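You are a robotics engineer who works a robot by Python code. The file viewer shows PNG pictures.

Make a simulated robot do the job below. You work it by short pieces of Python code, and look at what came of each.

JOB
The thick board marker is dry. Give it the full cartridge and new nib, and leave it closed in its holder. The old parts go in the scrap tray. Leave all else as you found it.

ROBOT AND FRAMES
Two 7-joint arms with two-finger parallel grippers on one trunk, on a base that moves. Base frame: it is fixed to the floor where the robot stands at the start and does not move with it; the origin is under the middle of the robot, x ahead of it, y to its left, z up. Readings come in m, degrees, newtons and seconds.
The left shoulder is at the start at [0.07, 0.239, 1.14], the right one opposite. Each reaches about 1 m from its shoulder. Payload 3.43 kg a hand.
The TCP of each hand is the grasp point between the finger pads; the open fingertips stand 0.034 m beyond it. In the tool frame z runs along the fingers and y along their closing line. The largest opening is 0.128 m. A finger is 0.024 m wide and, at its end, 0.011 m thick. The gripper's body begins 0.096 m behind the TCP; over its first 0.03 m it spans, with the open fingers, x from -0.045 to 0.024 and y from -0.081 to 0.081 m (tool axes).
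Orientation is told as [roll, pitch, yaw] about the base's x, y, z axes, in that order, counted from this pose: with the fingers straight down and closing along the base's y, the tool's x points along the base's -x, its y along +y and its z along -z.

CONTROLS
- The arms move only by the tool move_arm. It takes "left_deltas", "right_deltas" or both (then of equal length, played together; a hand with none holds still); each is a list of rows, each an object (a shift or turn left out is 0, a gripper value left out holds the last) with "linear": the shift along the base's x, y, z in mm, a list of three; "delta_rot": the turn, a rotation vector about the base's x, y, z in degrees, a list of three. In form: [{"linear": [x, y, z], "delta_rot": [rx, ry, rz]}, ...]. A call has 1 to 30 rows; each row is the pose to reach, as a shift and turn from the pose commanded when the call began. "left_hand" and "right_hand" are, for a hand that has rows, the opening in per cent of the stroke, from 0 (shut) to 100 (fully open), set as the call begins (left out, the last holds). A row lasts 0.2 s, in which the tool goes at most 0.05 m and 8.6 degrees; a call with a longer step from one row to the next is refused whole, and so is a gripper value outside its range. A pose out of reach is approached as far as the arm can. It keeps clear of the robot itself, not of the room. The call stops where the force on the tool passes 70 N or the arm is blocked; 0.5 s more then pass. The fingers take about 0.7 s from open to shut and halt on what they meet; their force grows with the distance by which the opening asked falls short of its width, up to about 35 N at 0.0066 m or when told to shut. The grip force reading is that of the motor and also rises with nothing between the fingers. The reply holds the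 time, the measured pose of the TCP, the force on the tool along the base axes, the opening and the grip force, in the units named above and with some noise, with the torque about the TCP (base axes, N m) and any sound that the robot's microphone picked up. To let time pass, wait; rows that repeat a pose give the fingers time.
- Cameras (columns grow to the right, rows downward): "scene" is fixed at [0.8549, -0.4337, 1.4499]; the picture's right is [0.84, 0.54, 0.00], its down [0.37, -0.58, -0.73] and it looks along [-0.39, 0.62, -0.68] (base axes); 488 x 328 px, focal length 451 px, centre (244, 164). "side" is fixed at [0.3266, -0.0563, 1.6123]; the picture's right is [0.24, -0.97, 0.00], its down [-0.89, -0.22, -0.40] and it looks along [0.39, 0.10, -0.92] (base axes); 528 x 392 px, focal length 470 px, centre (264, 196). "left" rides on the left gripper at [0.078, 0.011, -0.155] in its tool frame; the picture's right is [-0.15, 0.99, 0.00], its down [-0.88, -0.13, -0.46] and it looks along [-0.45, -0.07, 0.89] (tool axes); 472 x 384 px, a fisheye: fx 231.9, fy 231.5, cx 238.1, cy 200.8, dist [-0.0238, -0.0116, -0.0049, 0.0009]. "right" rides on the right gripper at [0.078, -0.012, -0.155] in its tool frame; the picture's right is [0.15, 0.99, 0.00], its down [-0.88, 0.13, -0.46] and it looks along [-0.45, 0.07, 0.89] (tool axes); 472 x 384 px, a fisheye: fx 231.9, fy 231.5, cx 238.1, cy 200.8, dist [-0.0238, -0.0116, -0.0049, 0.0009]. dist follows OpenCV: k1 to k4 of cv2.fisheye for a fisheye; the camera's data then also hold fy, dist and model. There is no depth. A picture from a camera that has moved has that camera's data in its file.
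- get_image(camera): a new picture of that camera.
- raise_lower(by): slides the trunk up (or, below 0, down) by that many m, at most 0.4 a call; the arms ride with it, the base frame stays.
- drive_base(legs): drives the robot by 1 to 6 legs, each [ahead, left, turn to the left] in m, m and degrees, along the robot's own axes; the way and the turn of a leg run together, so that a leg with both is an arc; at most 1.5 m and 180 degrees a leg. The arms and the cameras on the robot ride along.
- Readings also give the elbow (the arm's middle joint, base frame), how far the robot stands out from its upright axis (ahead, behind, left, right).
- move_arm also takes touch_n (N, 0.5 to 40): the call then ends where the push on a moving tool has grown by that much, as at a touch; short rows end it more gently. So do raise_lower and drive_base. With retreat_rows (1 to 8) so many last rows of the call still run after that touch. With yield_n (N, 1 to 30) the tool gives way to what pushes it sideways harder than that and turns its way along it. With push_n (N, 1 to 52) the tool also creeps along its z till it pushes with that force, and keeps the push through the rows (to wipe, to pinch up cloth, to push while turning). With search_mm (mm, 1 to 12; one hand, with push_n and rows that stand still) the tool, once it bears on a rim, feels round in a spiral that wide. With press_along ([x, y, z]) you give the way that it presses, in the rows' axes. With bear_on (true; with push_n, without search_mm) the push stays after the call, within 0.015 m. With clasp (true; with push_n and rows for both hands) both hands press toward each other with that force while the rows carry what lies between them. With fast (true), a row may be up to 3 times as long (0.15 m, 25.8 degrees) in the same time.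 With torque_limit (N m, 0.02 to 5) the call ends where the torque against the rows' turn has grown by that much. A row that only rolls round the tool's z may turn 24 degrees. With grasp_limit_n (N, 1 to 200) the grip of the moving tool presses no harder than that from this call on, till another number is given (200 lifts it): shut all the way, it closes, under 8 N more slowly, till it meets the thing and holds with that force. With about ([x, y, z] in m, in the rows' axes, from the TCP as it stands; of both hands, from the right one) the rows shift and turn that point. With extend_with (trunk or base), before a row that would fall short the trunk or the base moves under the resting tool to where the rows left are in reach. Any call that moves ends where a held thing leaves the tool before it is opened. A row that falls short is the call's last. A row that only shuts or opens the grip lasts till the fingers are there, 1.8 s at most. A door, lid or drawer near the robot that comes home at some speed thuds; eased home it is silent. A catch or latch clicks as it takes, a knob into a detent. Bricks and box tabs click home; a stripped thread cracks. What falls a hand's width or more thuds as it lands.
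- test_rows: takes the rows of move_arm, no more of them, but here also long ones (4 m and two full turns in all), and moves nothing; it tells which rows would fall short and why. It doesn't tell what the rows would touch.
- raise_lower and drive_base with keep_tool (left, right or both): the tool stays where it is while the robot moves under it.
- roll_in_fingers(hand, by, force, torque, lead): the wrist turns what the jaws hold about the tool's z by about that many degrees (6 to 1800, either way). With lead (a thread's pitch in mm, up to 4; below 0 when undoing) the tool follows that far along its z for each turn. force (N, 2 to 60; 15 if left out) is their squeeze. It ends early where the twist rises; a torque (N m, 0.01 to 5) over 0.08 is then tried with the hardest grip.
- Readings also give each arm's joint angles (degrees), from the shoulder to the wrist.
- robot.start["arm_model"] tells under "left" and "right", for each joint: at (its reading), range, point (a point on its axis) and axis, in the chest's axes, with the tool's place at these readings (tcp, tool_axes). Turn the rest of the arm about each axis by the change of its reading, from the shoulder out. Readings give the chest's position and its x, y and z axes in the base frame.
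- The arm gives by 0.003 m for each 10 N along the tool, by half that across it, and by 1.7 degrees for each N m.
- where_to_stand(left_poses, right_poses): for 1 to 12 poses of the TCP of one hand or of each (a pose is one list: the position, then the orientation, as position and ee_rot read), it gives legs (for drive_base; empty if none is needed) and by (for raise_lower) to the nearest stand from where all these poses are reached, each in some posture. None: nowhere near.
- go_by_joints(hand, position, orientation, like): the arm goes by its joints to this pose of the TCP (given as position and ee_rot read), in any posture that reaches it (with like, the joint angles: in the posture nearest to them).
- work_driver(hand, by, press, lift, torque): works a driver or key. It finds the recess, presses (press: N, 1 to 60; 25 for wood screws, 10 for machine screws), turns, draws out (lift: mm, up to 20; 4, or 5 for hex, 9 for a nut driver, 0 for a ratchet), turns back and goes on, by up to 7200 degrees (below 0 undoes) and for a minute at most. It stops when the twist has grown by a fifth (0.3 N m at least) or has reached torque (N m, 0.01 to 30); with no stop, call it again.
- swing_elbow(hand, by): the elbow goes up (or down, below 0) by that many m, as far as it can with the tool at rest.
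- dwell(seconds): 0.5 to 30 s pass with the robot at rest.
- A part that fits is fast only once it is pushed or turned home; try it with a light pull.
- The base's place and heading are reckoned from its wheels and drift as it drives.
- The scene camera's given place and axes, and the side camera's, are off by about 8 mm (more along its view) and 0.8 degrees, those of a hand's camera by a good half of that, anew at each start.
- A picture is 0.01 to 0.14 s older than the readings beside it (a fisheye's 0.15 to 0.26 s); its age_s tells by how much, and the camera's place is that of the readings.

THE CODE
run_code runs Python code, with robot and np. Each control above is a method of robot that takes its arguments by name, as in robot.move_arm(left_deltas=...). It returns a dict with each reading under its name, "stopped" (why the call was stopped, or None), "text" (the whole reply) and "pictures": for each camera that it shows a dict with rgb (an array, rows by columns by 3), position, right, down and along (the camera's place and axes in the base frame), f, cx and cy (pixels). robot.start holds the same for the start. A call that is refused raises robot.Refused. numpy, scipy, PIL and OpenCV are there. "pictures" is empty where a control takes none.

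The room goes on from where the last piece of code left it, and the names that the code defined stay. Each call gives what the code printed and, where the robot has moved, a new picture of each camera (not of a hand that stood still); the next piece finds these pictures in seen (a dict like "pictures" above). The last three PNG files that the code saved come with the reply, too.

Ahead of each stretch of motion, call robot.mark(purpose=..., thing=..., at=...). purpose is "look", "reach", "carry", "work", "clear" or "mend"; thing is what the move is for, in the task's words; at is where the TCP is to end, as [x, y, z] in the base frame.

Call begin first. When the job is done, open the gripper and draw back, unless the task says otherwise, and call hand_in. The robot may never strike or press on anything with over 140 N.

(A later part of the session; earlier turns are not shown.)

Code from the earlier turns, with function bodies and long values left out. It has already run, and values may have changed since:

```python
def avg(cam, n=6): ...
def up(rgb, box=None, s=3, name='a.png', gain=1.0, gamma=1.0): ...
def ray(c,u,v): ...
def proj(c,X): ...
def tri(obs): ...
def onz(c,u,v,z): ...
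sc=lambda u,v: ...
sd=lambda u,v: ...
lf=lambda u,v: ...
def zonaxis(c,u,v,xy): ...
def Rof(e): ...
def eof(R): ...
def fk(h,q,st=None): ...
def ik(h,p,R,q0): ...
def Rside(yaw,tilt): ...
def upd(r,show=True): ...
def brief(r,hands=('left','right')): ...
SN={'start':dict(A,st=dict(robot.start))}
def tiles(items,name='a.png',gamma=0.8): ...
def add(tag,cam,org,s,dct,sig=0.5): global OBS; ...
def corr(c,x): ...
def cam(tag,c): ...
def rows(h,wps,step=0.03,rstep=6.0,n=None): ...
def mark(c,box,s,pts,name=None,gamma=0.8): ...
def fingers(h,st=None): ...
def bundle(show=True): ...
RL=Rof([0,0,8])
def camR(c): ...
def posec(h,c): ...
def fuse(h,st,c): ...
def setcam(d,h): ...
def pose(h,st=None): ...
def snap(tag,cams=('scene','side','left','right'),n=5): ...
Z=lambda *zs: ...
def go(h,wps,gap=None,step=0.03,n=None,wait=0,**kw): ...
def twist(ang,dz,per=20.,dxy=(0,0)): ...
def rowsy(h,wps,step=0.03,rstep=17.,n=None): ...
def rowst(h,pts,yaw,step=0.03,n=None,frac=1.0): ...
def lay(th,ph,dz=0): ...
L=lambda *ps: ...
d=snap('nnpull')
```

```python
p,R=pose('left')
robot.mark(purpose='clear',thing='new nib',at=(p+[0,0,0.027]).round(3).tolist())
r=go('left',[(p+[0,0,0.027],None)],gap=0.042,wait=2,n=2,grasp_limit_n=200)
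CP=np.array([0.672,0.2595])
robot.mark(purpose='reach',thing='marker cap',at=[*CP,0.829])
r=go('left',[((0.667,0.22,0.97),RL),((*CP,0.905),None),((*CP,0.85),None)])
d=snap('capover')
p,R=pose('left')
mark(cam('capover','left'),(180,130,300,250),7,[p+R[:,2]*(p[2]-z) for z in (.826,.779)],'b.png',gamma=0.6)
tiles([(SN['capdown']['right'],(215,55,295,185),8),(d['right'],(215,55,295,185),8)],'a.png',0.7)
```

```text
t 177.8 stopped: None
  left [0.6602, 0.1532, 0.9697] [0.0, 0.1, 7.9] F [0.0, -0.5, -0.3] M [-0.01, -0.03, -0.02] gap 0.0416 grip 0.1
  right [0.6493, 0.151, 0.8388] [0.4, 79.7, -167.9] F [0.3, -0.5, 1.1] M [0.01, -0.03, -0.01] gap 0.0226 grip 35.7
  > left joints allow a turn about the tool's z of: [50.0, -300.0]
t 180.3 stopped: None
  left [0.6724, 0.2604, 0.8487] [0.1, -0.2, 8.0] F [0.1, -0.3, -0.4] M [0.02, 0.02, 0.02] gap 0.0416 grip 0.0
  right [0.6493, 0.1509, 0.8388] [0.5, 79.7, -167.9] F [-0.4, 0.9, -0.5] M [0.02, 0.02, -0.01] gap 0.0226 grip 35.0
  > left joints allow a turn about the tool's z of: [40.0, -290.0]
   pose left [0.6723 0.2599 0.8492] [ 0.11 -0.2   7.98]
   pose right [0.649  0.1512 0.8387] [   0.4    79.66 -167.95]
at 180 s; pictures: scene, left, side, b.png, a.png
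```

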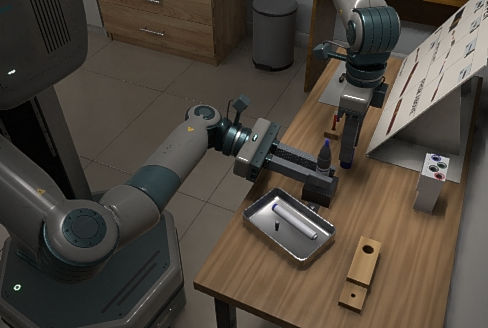

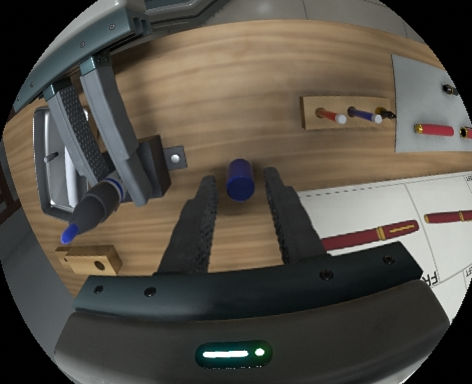

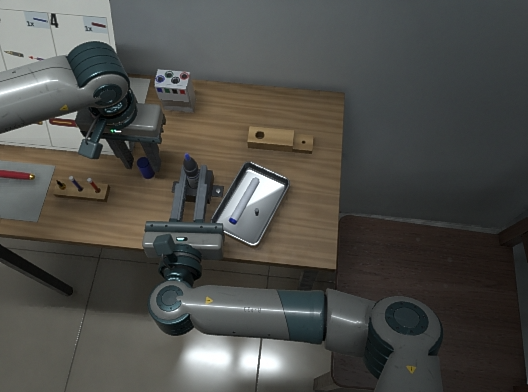

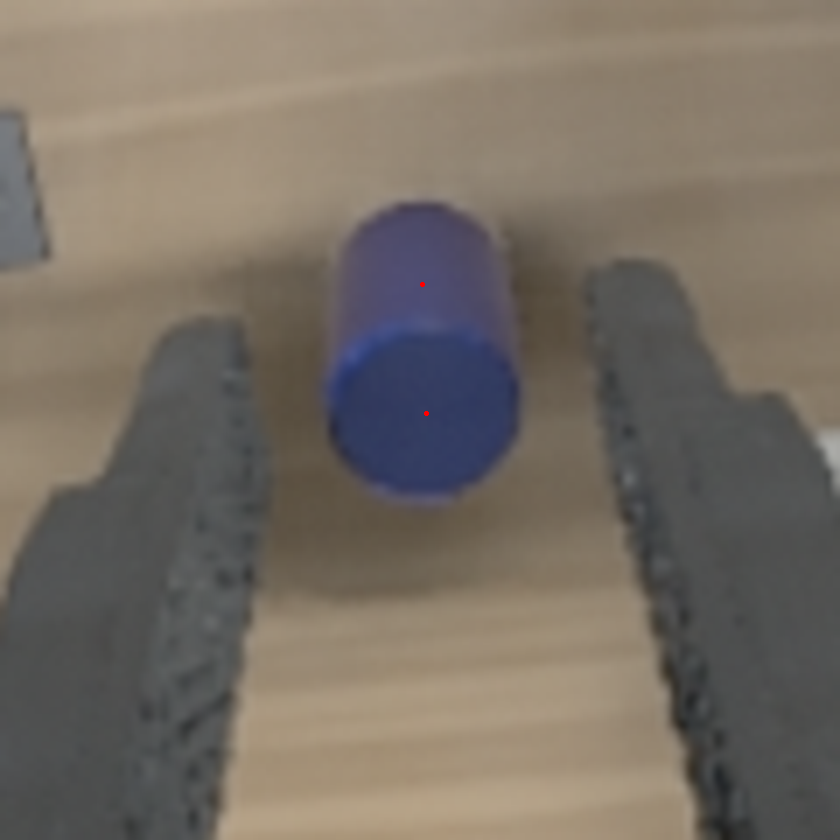

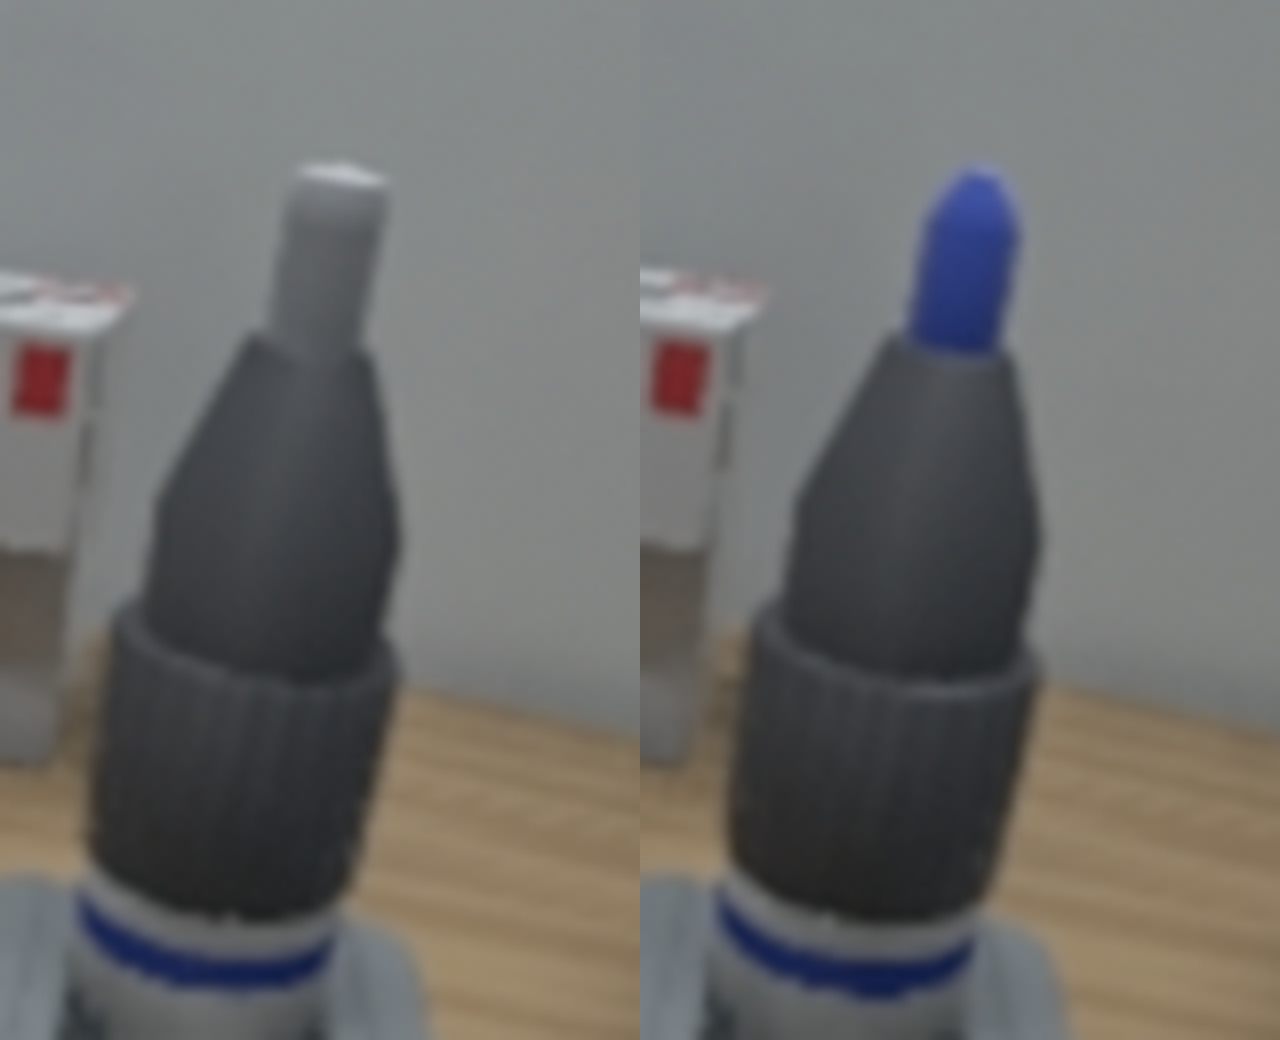

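```python
r=brief(robot.move_arm(left_deltas=L((0,-0.1,-11),(0,-0.2,-20))),('left',))
r=brief(robot.move_arm(left_deltas=Z(0),left_hand=0),('left',))
p,R=pose('left')
robot.mark(purpose='carry',thing='marker cap',at=[0.6612,0.154,0.932])
r=go('left',[(p+[0,-0.002,0.08],RL),((0.667,0.215,0.985),None),((0.6612,0.154,0.992),None),((0.6612,0.154,0.96),None)])
d=snap('capabove')
tiles([(SN['cap1']['right'],(200,10,320,190),6),(d['right'],(200,10,320,190),6)],'a.png',0.7)
tiles([(SN['cap1']['left'],(200,120,280,220),8),(d['left'],(200,120,280,220),8)],'b.png',0.6)
```

```text
t 181.2 stopped: None
  left [0.672, 0.2592, 0.8303] [0.1, -0.2, 8.0] F [-0.8, 0.6, -0.3] M [-0.04, 0.0, -0.02] gap 0.0416 grip 0.1
  > left joints allow a turn about the tool's z of: [40.0, -290.0]
t 182.0 stopped: None
  left [0.6721, 0.2593, 0.8307] [0.0, -0.2, 8.0] F [-0.1, 0.4, -0.5] M [-0.05, 0.0, 0.01] gap 0.0243 grip 35.2
  > left_mean force: [0.06, 0.03, 0.03]
  > right_mean force: [0.27, -0.01, 0.7]
  > left joints allow a turn about the tool's z of: [40.0, -290.0]
t 185.0 stopped: None
  left [0.6604, 0.1557, 0.9603] [-0.1, 0.3, 8.0] F [0.5, 0.0, 0.8] M [-0.03, -0.04, 0.01] gap 0.0243 grip 34.8
  right [0.6494, 0.1509, 0.8388] [0.6, 79.7, -167.6] F [0.0, 0.3, 1.1] M [0.01, -0.01, 0.0] gap 0.0226 grip 34.7
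  > left joints allow a turn about the tool's z of: [50.0, -290.0]
   pose left [0.6602 0.1555 0.9608] [-0.1   0.26  7.98]
   pose right [0.6491 0.1512 0.8387] [   0.51   79.67 -167.71]
at 185 s; pictures: scene, left, side, a.png, b.png
```

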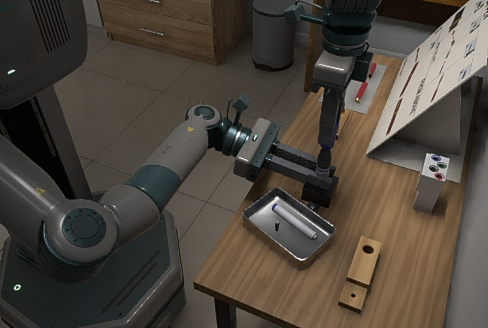

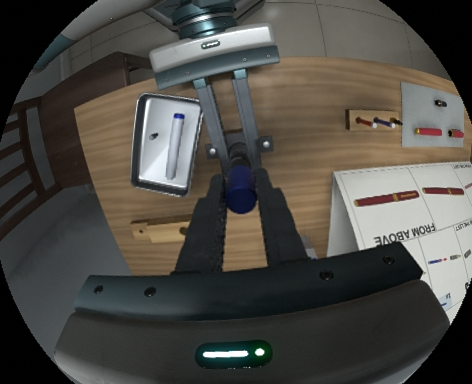

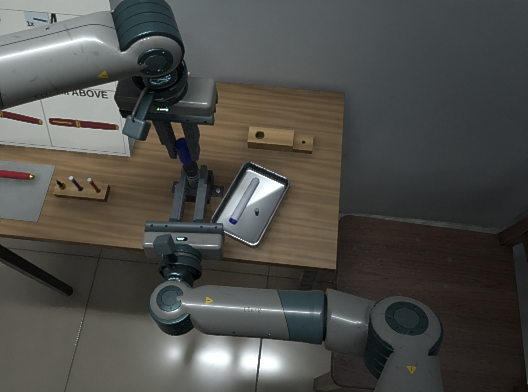

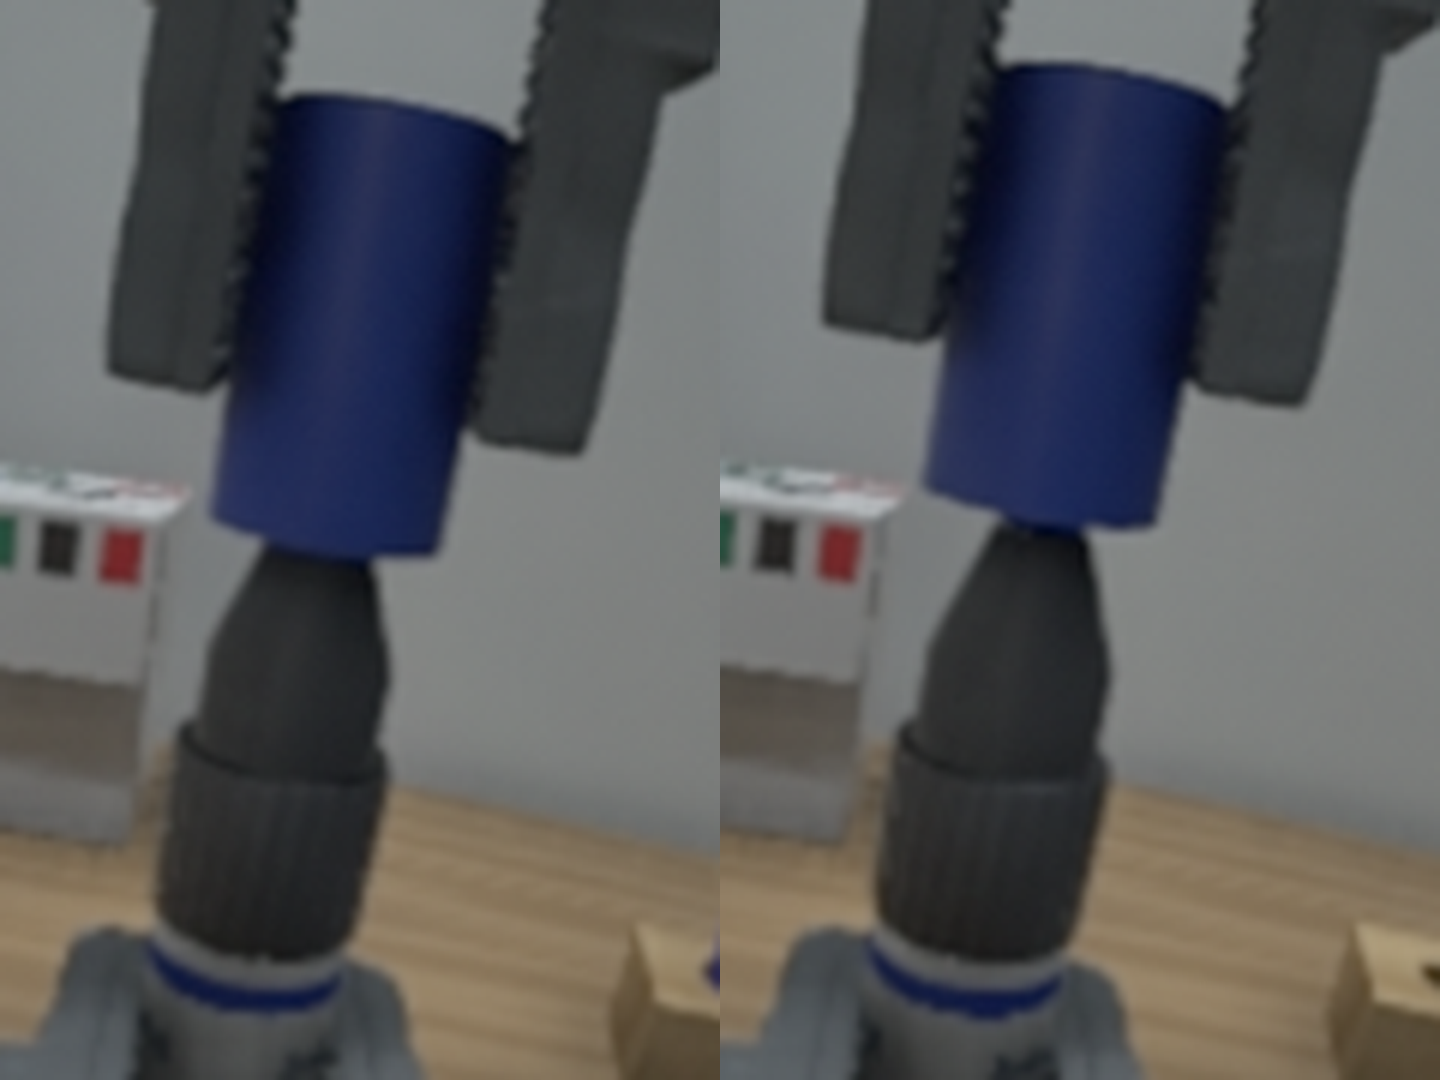

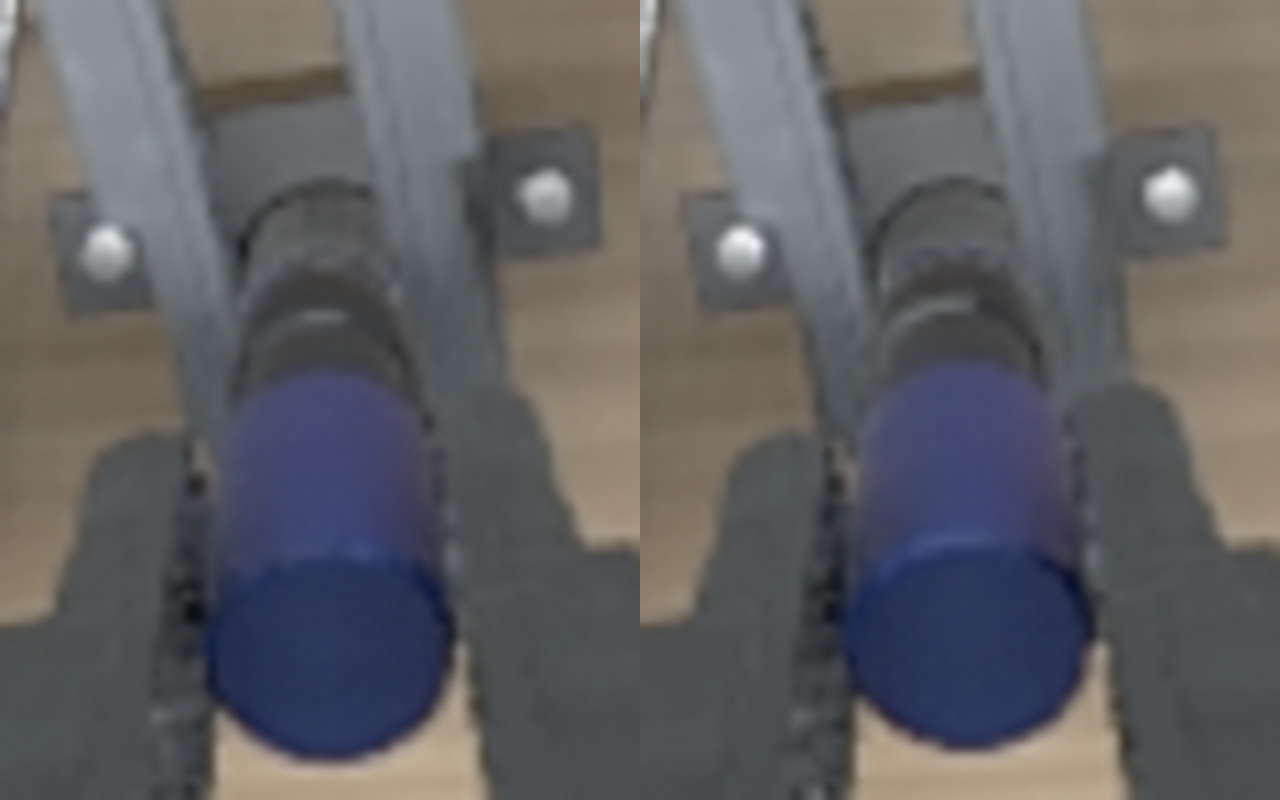

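```python
robot.mark(purpose='work',thing='marker cap',at=[0.6612,0.154,0.932])
r=brief(robot.move_arm(left_deltas=L((0.8,-1.1,-4),*[(0.9,-1.2,-z) for z in (9,14,18,22,25,27.5,30,32,34,35.5,37,37,37)]),touch_n=32))
d=snap('capon')
tiles([(SN['capheld']['right'],(200,30,320,210),6),(d['right'],(200,30,320,210),6)],'a.png',0.7)
```

```text
t 188.0 stopped: None
  left [0.6618, 0.1539, 0.9339] [0.1, -0.2, 8.0] F [-2.8, 2.7, 18.1] M [0.12, 0.09, 0.0] gap 0.0243 grip 35.0
  right [0.6497, 0.1506, 0.8386] [-1.0, 79.3, -169.3] F [2.5, 0.0, -0.1] M [0.13, 0.2, -0.03] gap 0.0226 grip 34.7
  > left_mean force: [-2.9, 2.29, 16.95]
  > right_mean force: [2.97, -0.61, -0.45]
  > left joints allow a turn about the tool's z of: [50.0, -290.0]
  > heard: snap
   pose left [0.6621 0.1544 0.9338] [ 0.15 -0.22  8.  ]
   pose right [0.6498 0.1517 0.8384] [  -1.14   79.39 -169.43]
at 188 s; pictures: scene, left, side, a.png
```

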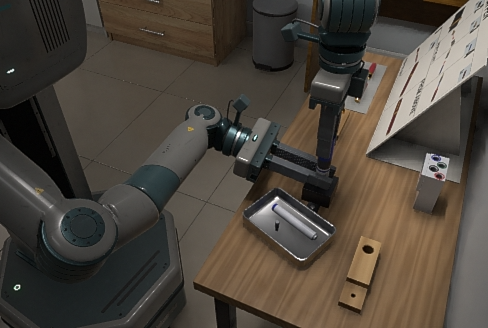

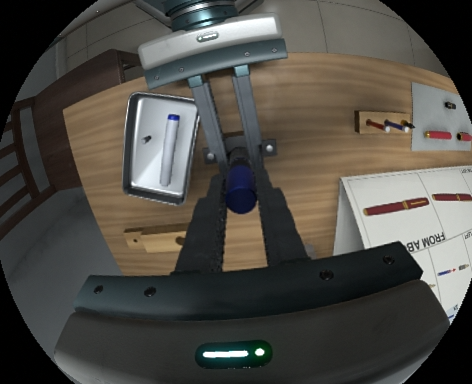

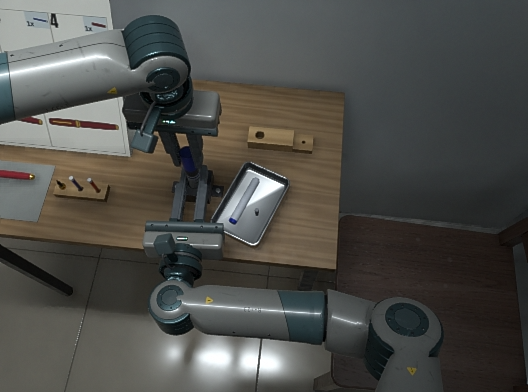

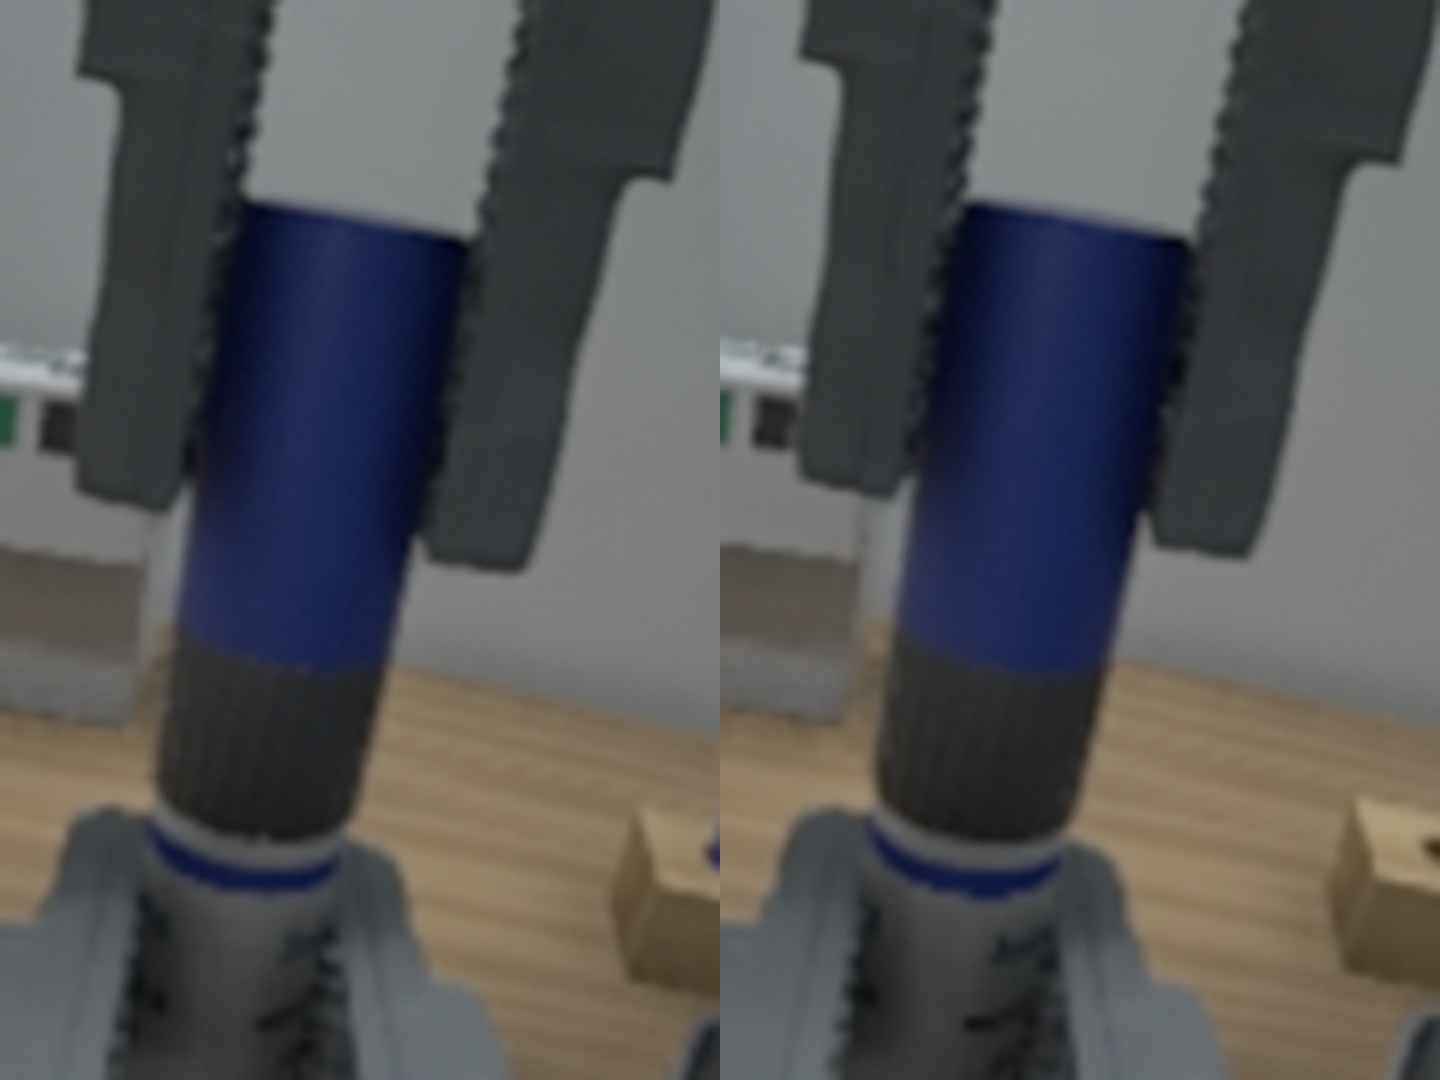

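```python
r=brief(robot.move_arm(left_deltas=Z(4,8,10,11.3,11.3,11.3,11.3)))
d=snap('cappull')
tiles([(SN['capon']['right'],(200,30,320,210),5),(d['right'],(200,30,320,210),5)],'a.png',0.7)
```

```text
t 189.5 stopped: None
  left [0.6621, 0.1545, 0.9335] [0.0, -0.1, 8.0] F [-1.6, 0.2, -3.4] M [0.02, 0.02, 0.0] gap 0.0243 grip 35.3
  right [0.6501, 0.1518, 0.8382] [-0.4, 79.3, -168.7] F [2.3, -0.8, 3.4] M [0.05, 0.23, -0.02] gap 0.0226 grip 35.2
  > left_mean force: [-2.39, 0.43, -2.61]
  > right_mean force: [2.06, -0.03, 2.28]
  > left joints allow a turn about the tool's z of: [50.0, -290.0]
   pose left [0.6623 0.1546 0.9338] [ 0.09 -0.1   8.02]
   pose right [0.6498 0.1516 0.8386] [  -0.55   79.29 -168.87]
at 190 s; pictures: scene, side, a.png
```

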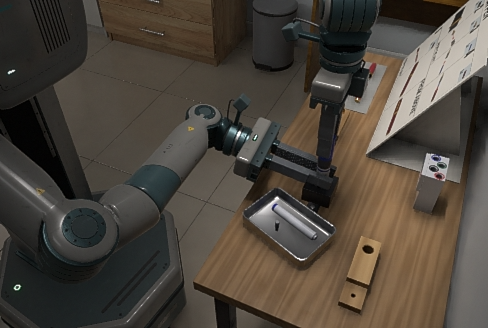

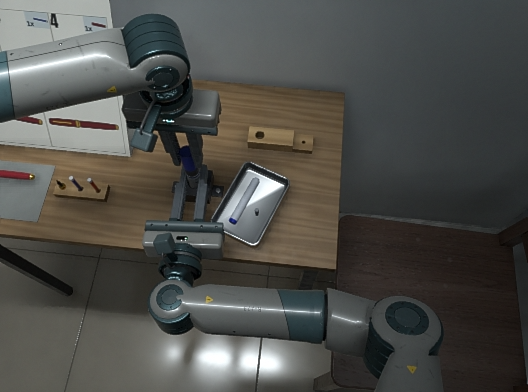

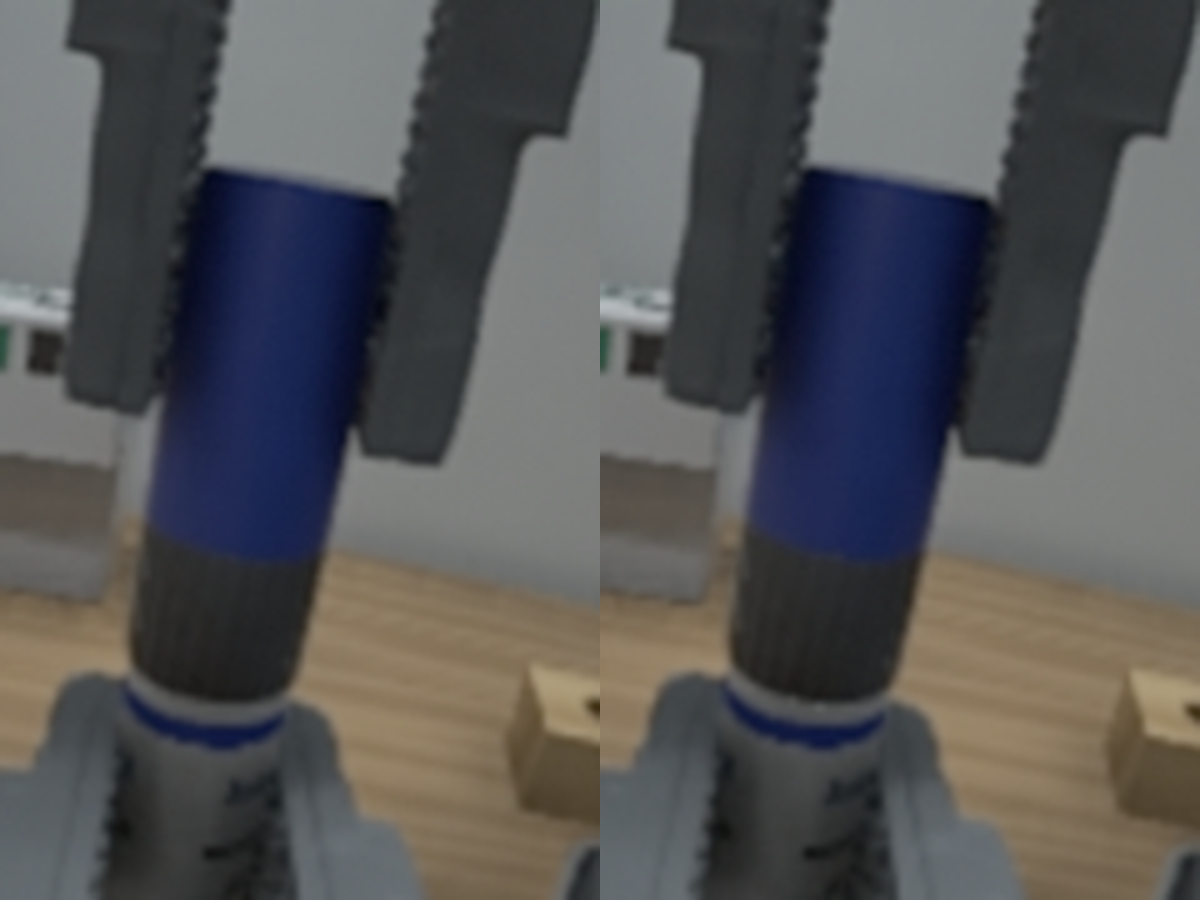

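```python
pl,_=pose('left'); pr,Rr=pose('right')
rl=Z(0,0)+rows('left',[(pl+[0,0,0.055],None),((0.63,0.195,1.055),None)],n=7)
rr=Z(0,0)+rows('right',[(pr-Rr[:,2]*0.055,None),((0.55,0.115,0.88),None)],n=7)
print(robot.test_rows(left_deltas=rl,right_deltas=rr)['text'])
robot.mark(purpose='clear',thing='board marker',at=[0.63,0.195,1.055])
r=brief(robot.move_arm(left_deltas=rl,right_deltas=rr,left_hand=65,right_hand=60))
d=snap('end')
tiles([(SN['start']['scene'],(190,30,480,328),2.6),(d['scene'],(190,30,480,328),2.6)],'a.png',0.8)
up(d['right']['rgb'],(100,40,420,280),4,'b.png',gamma=0.8)
up(d['side']['rgb'],(130,60,350,270),5,'c.png',gamma=0.8)
```

```text
every row is in reach
t 193.1 stopped: None
  left [0.6302, 0.1959, 1.0596] [0.0, -0.1, 7.9] F [-0.2, -0.3, -0.2] M [0.01, 0.02, 0.01] gap 0.0834 grip 0.1
  right [0.5505, 0.1164, 0.8792] [-0.9, 79.6, -169.3] F [0.0, -0.6, -0.1] M [-0.01, 0.04, -0.03] gap 0.0771 grip 0.0
  > left joints allow a turn about the tool's z of: [60.0, -300.0]
  > right joints allow a turn about the tool's z of: [170.0, -140.0]
   pose left [0.6302 0.1962 1.0599] [ 0.04 -0.09  7.96]
   pose right [0.55   0.1156 0.8794] [  -0.79   79.64 -169.15]
at 193 s; pictures: scene, right, left, side, a.png, b.png, c.png
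```

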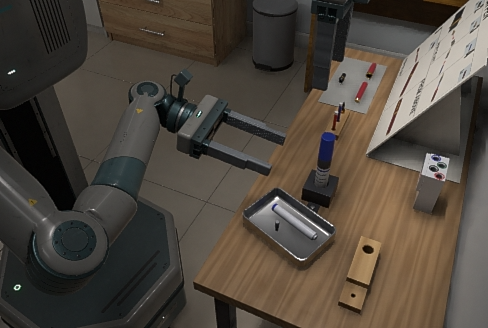

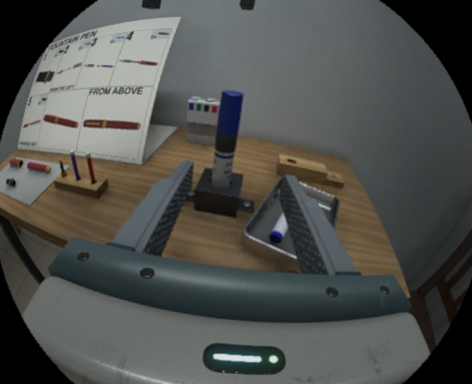

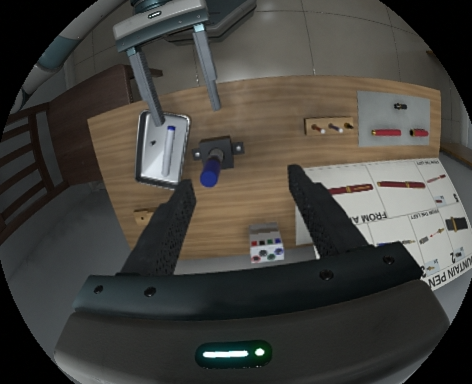

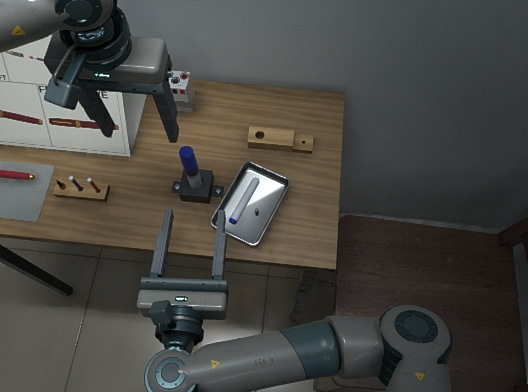

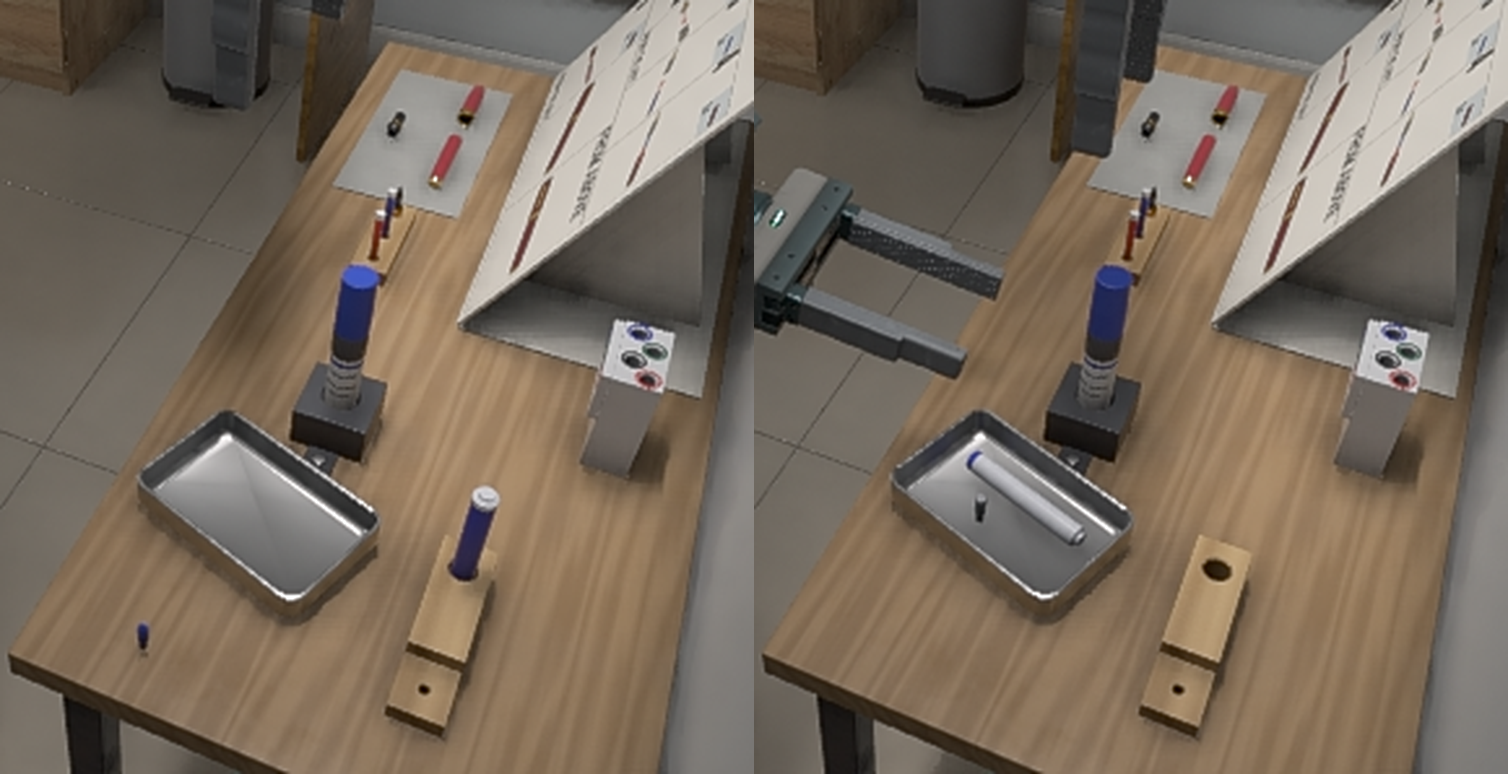

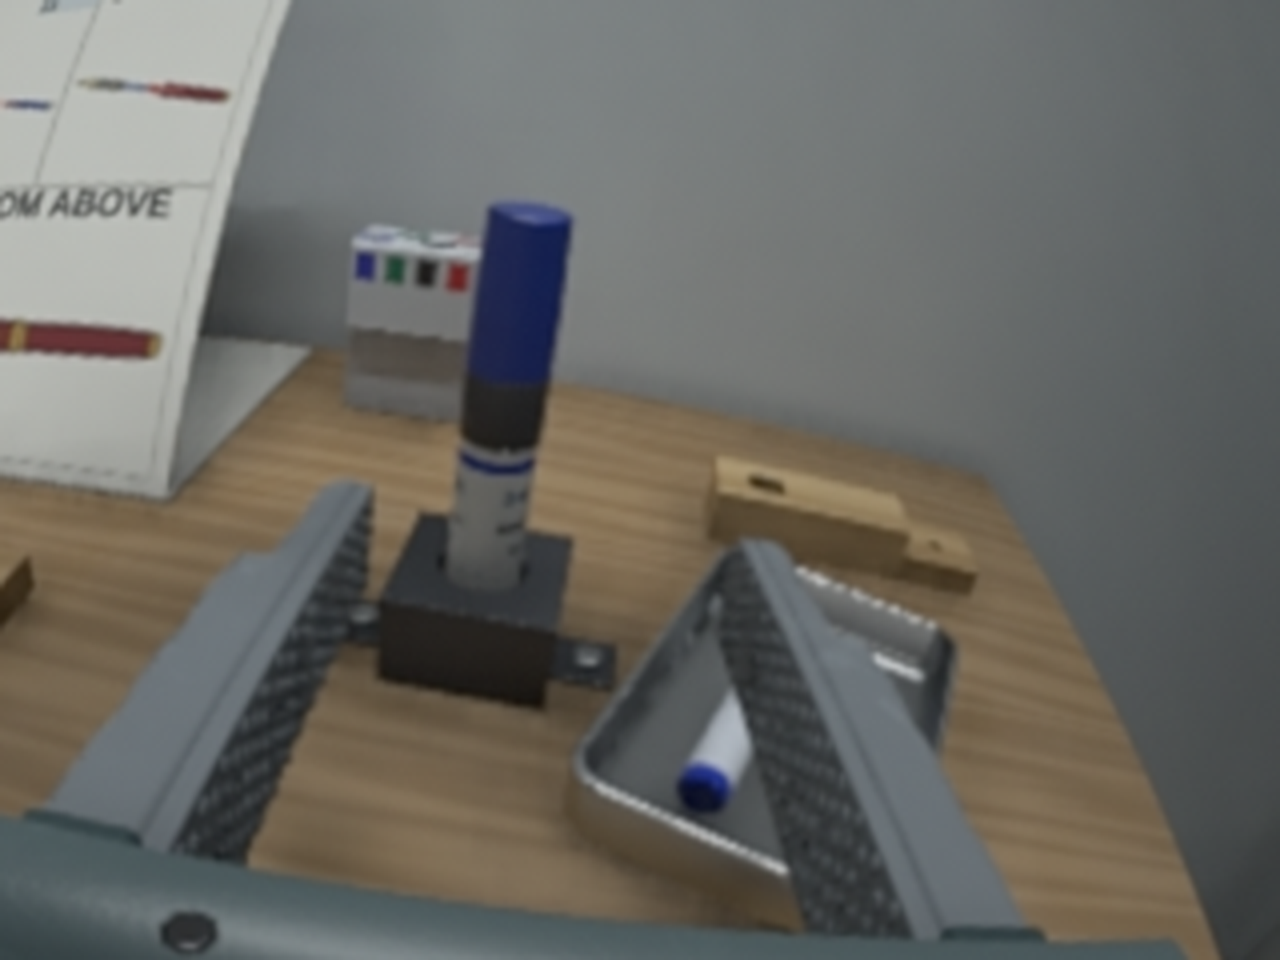

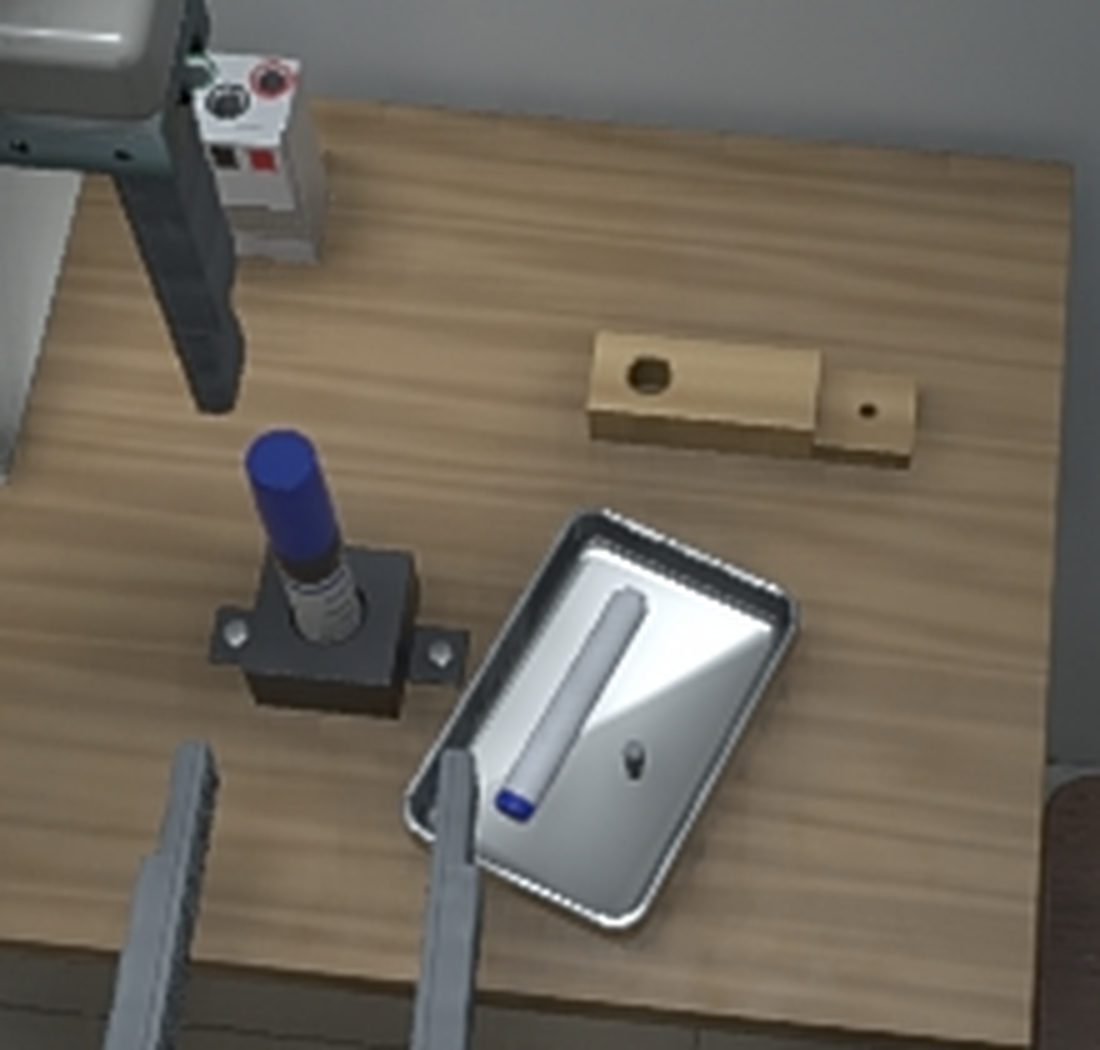

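Request:
hand_in()

```text
Handed in.
```

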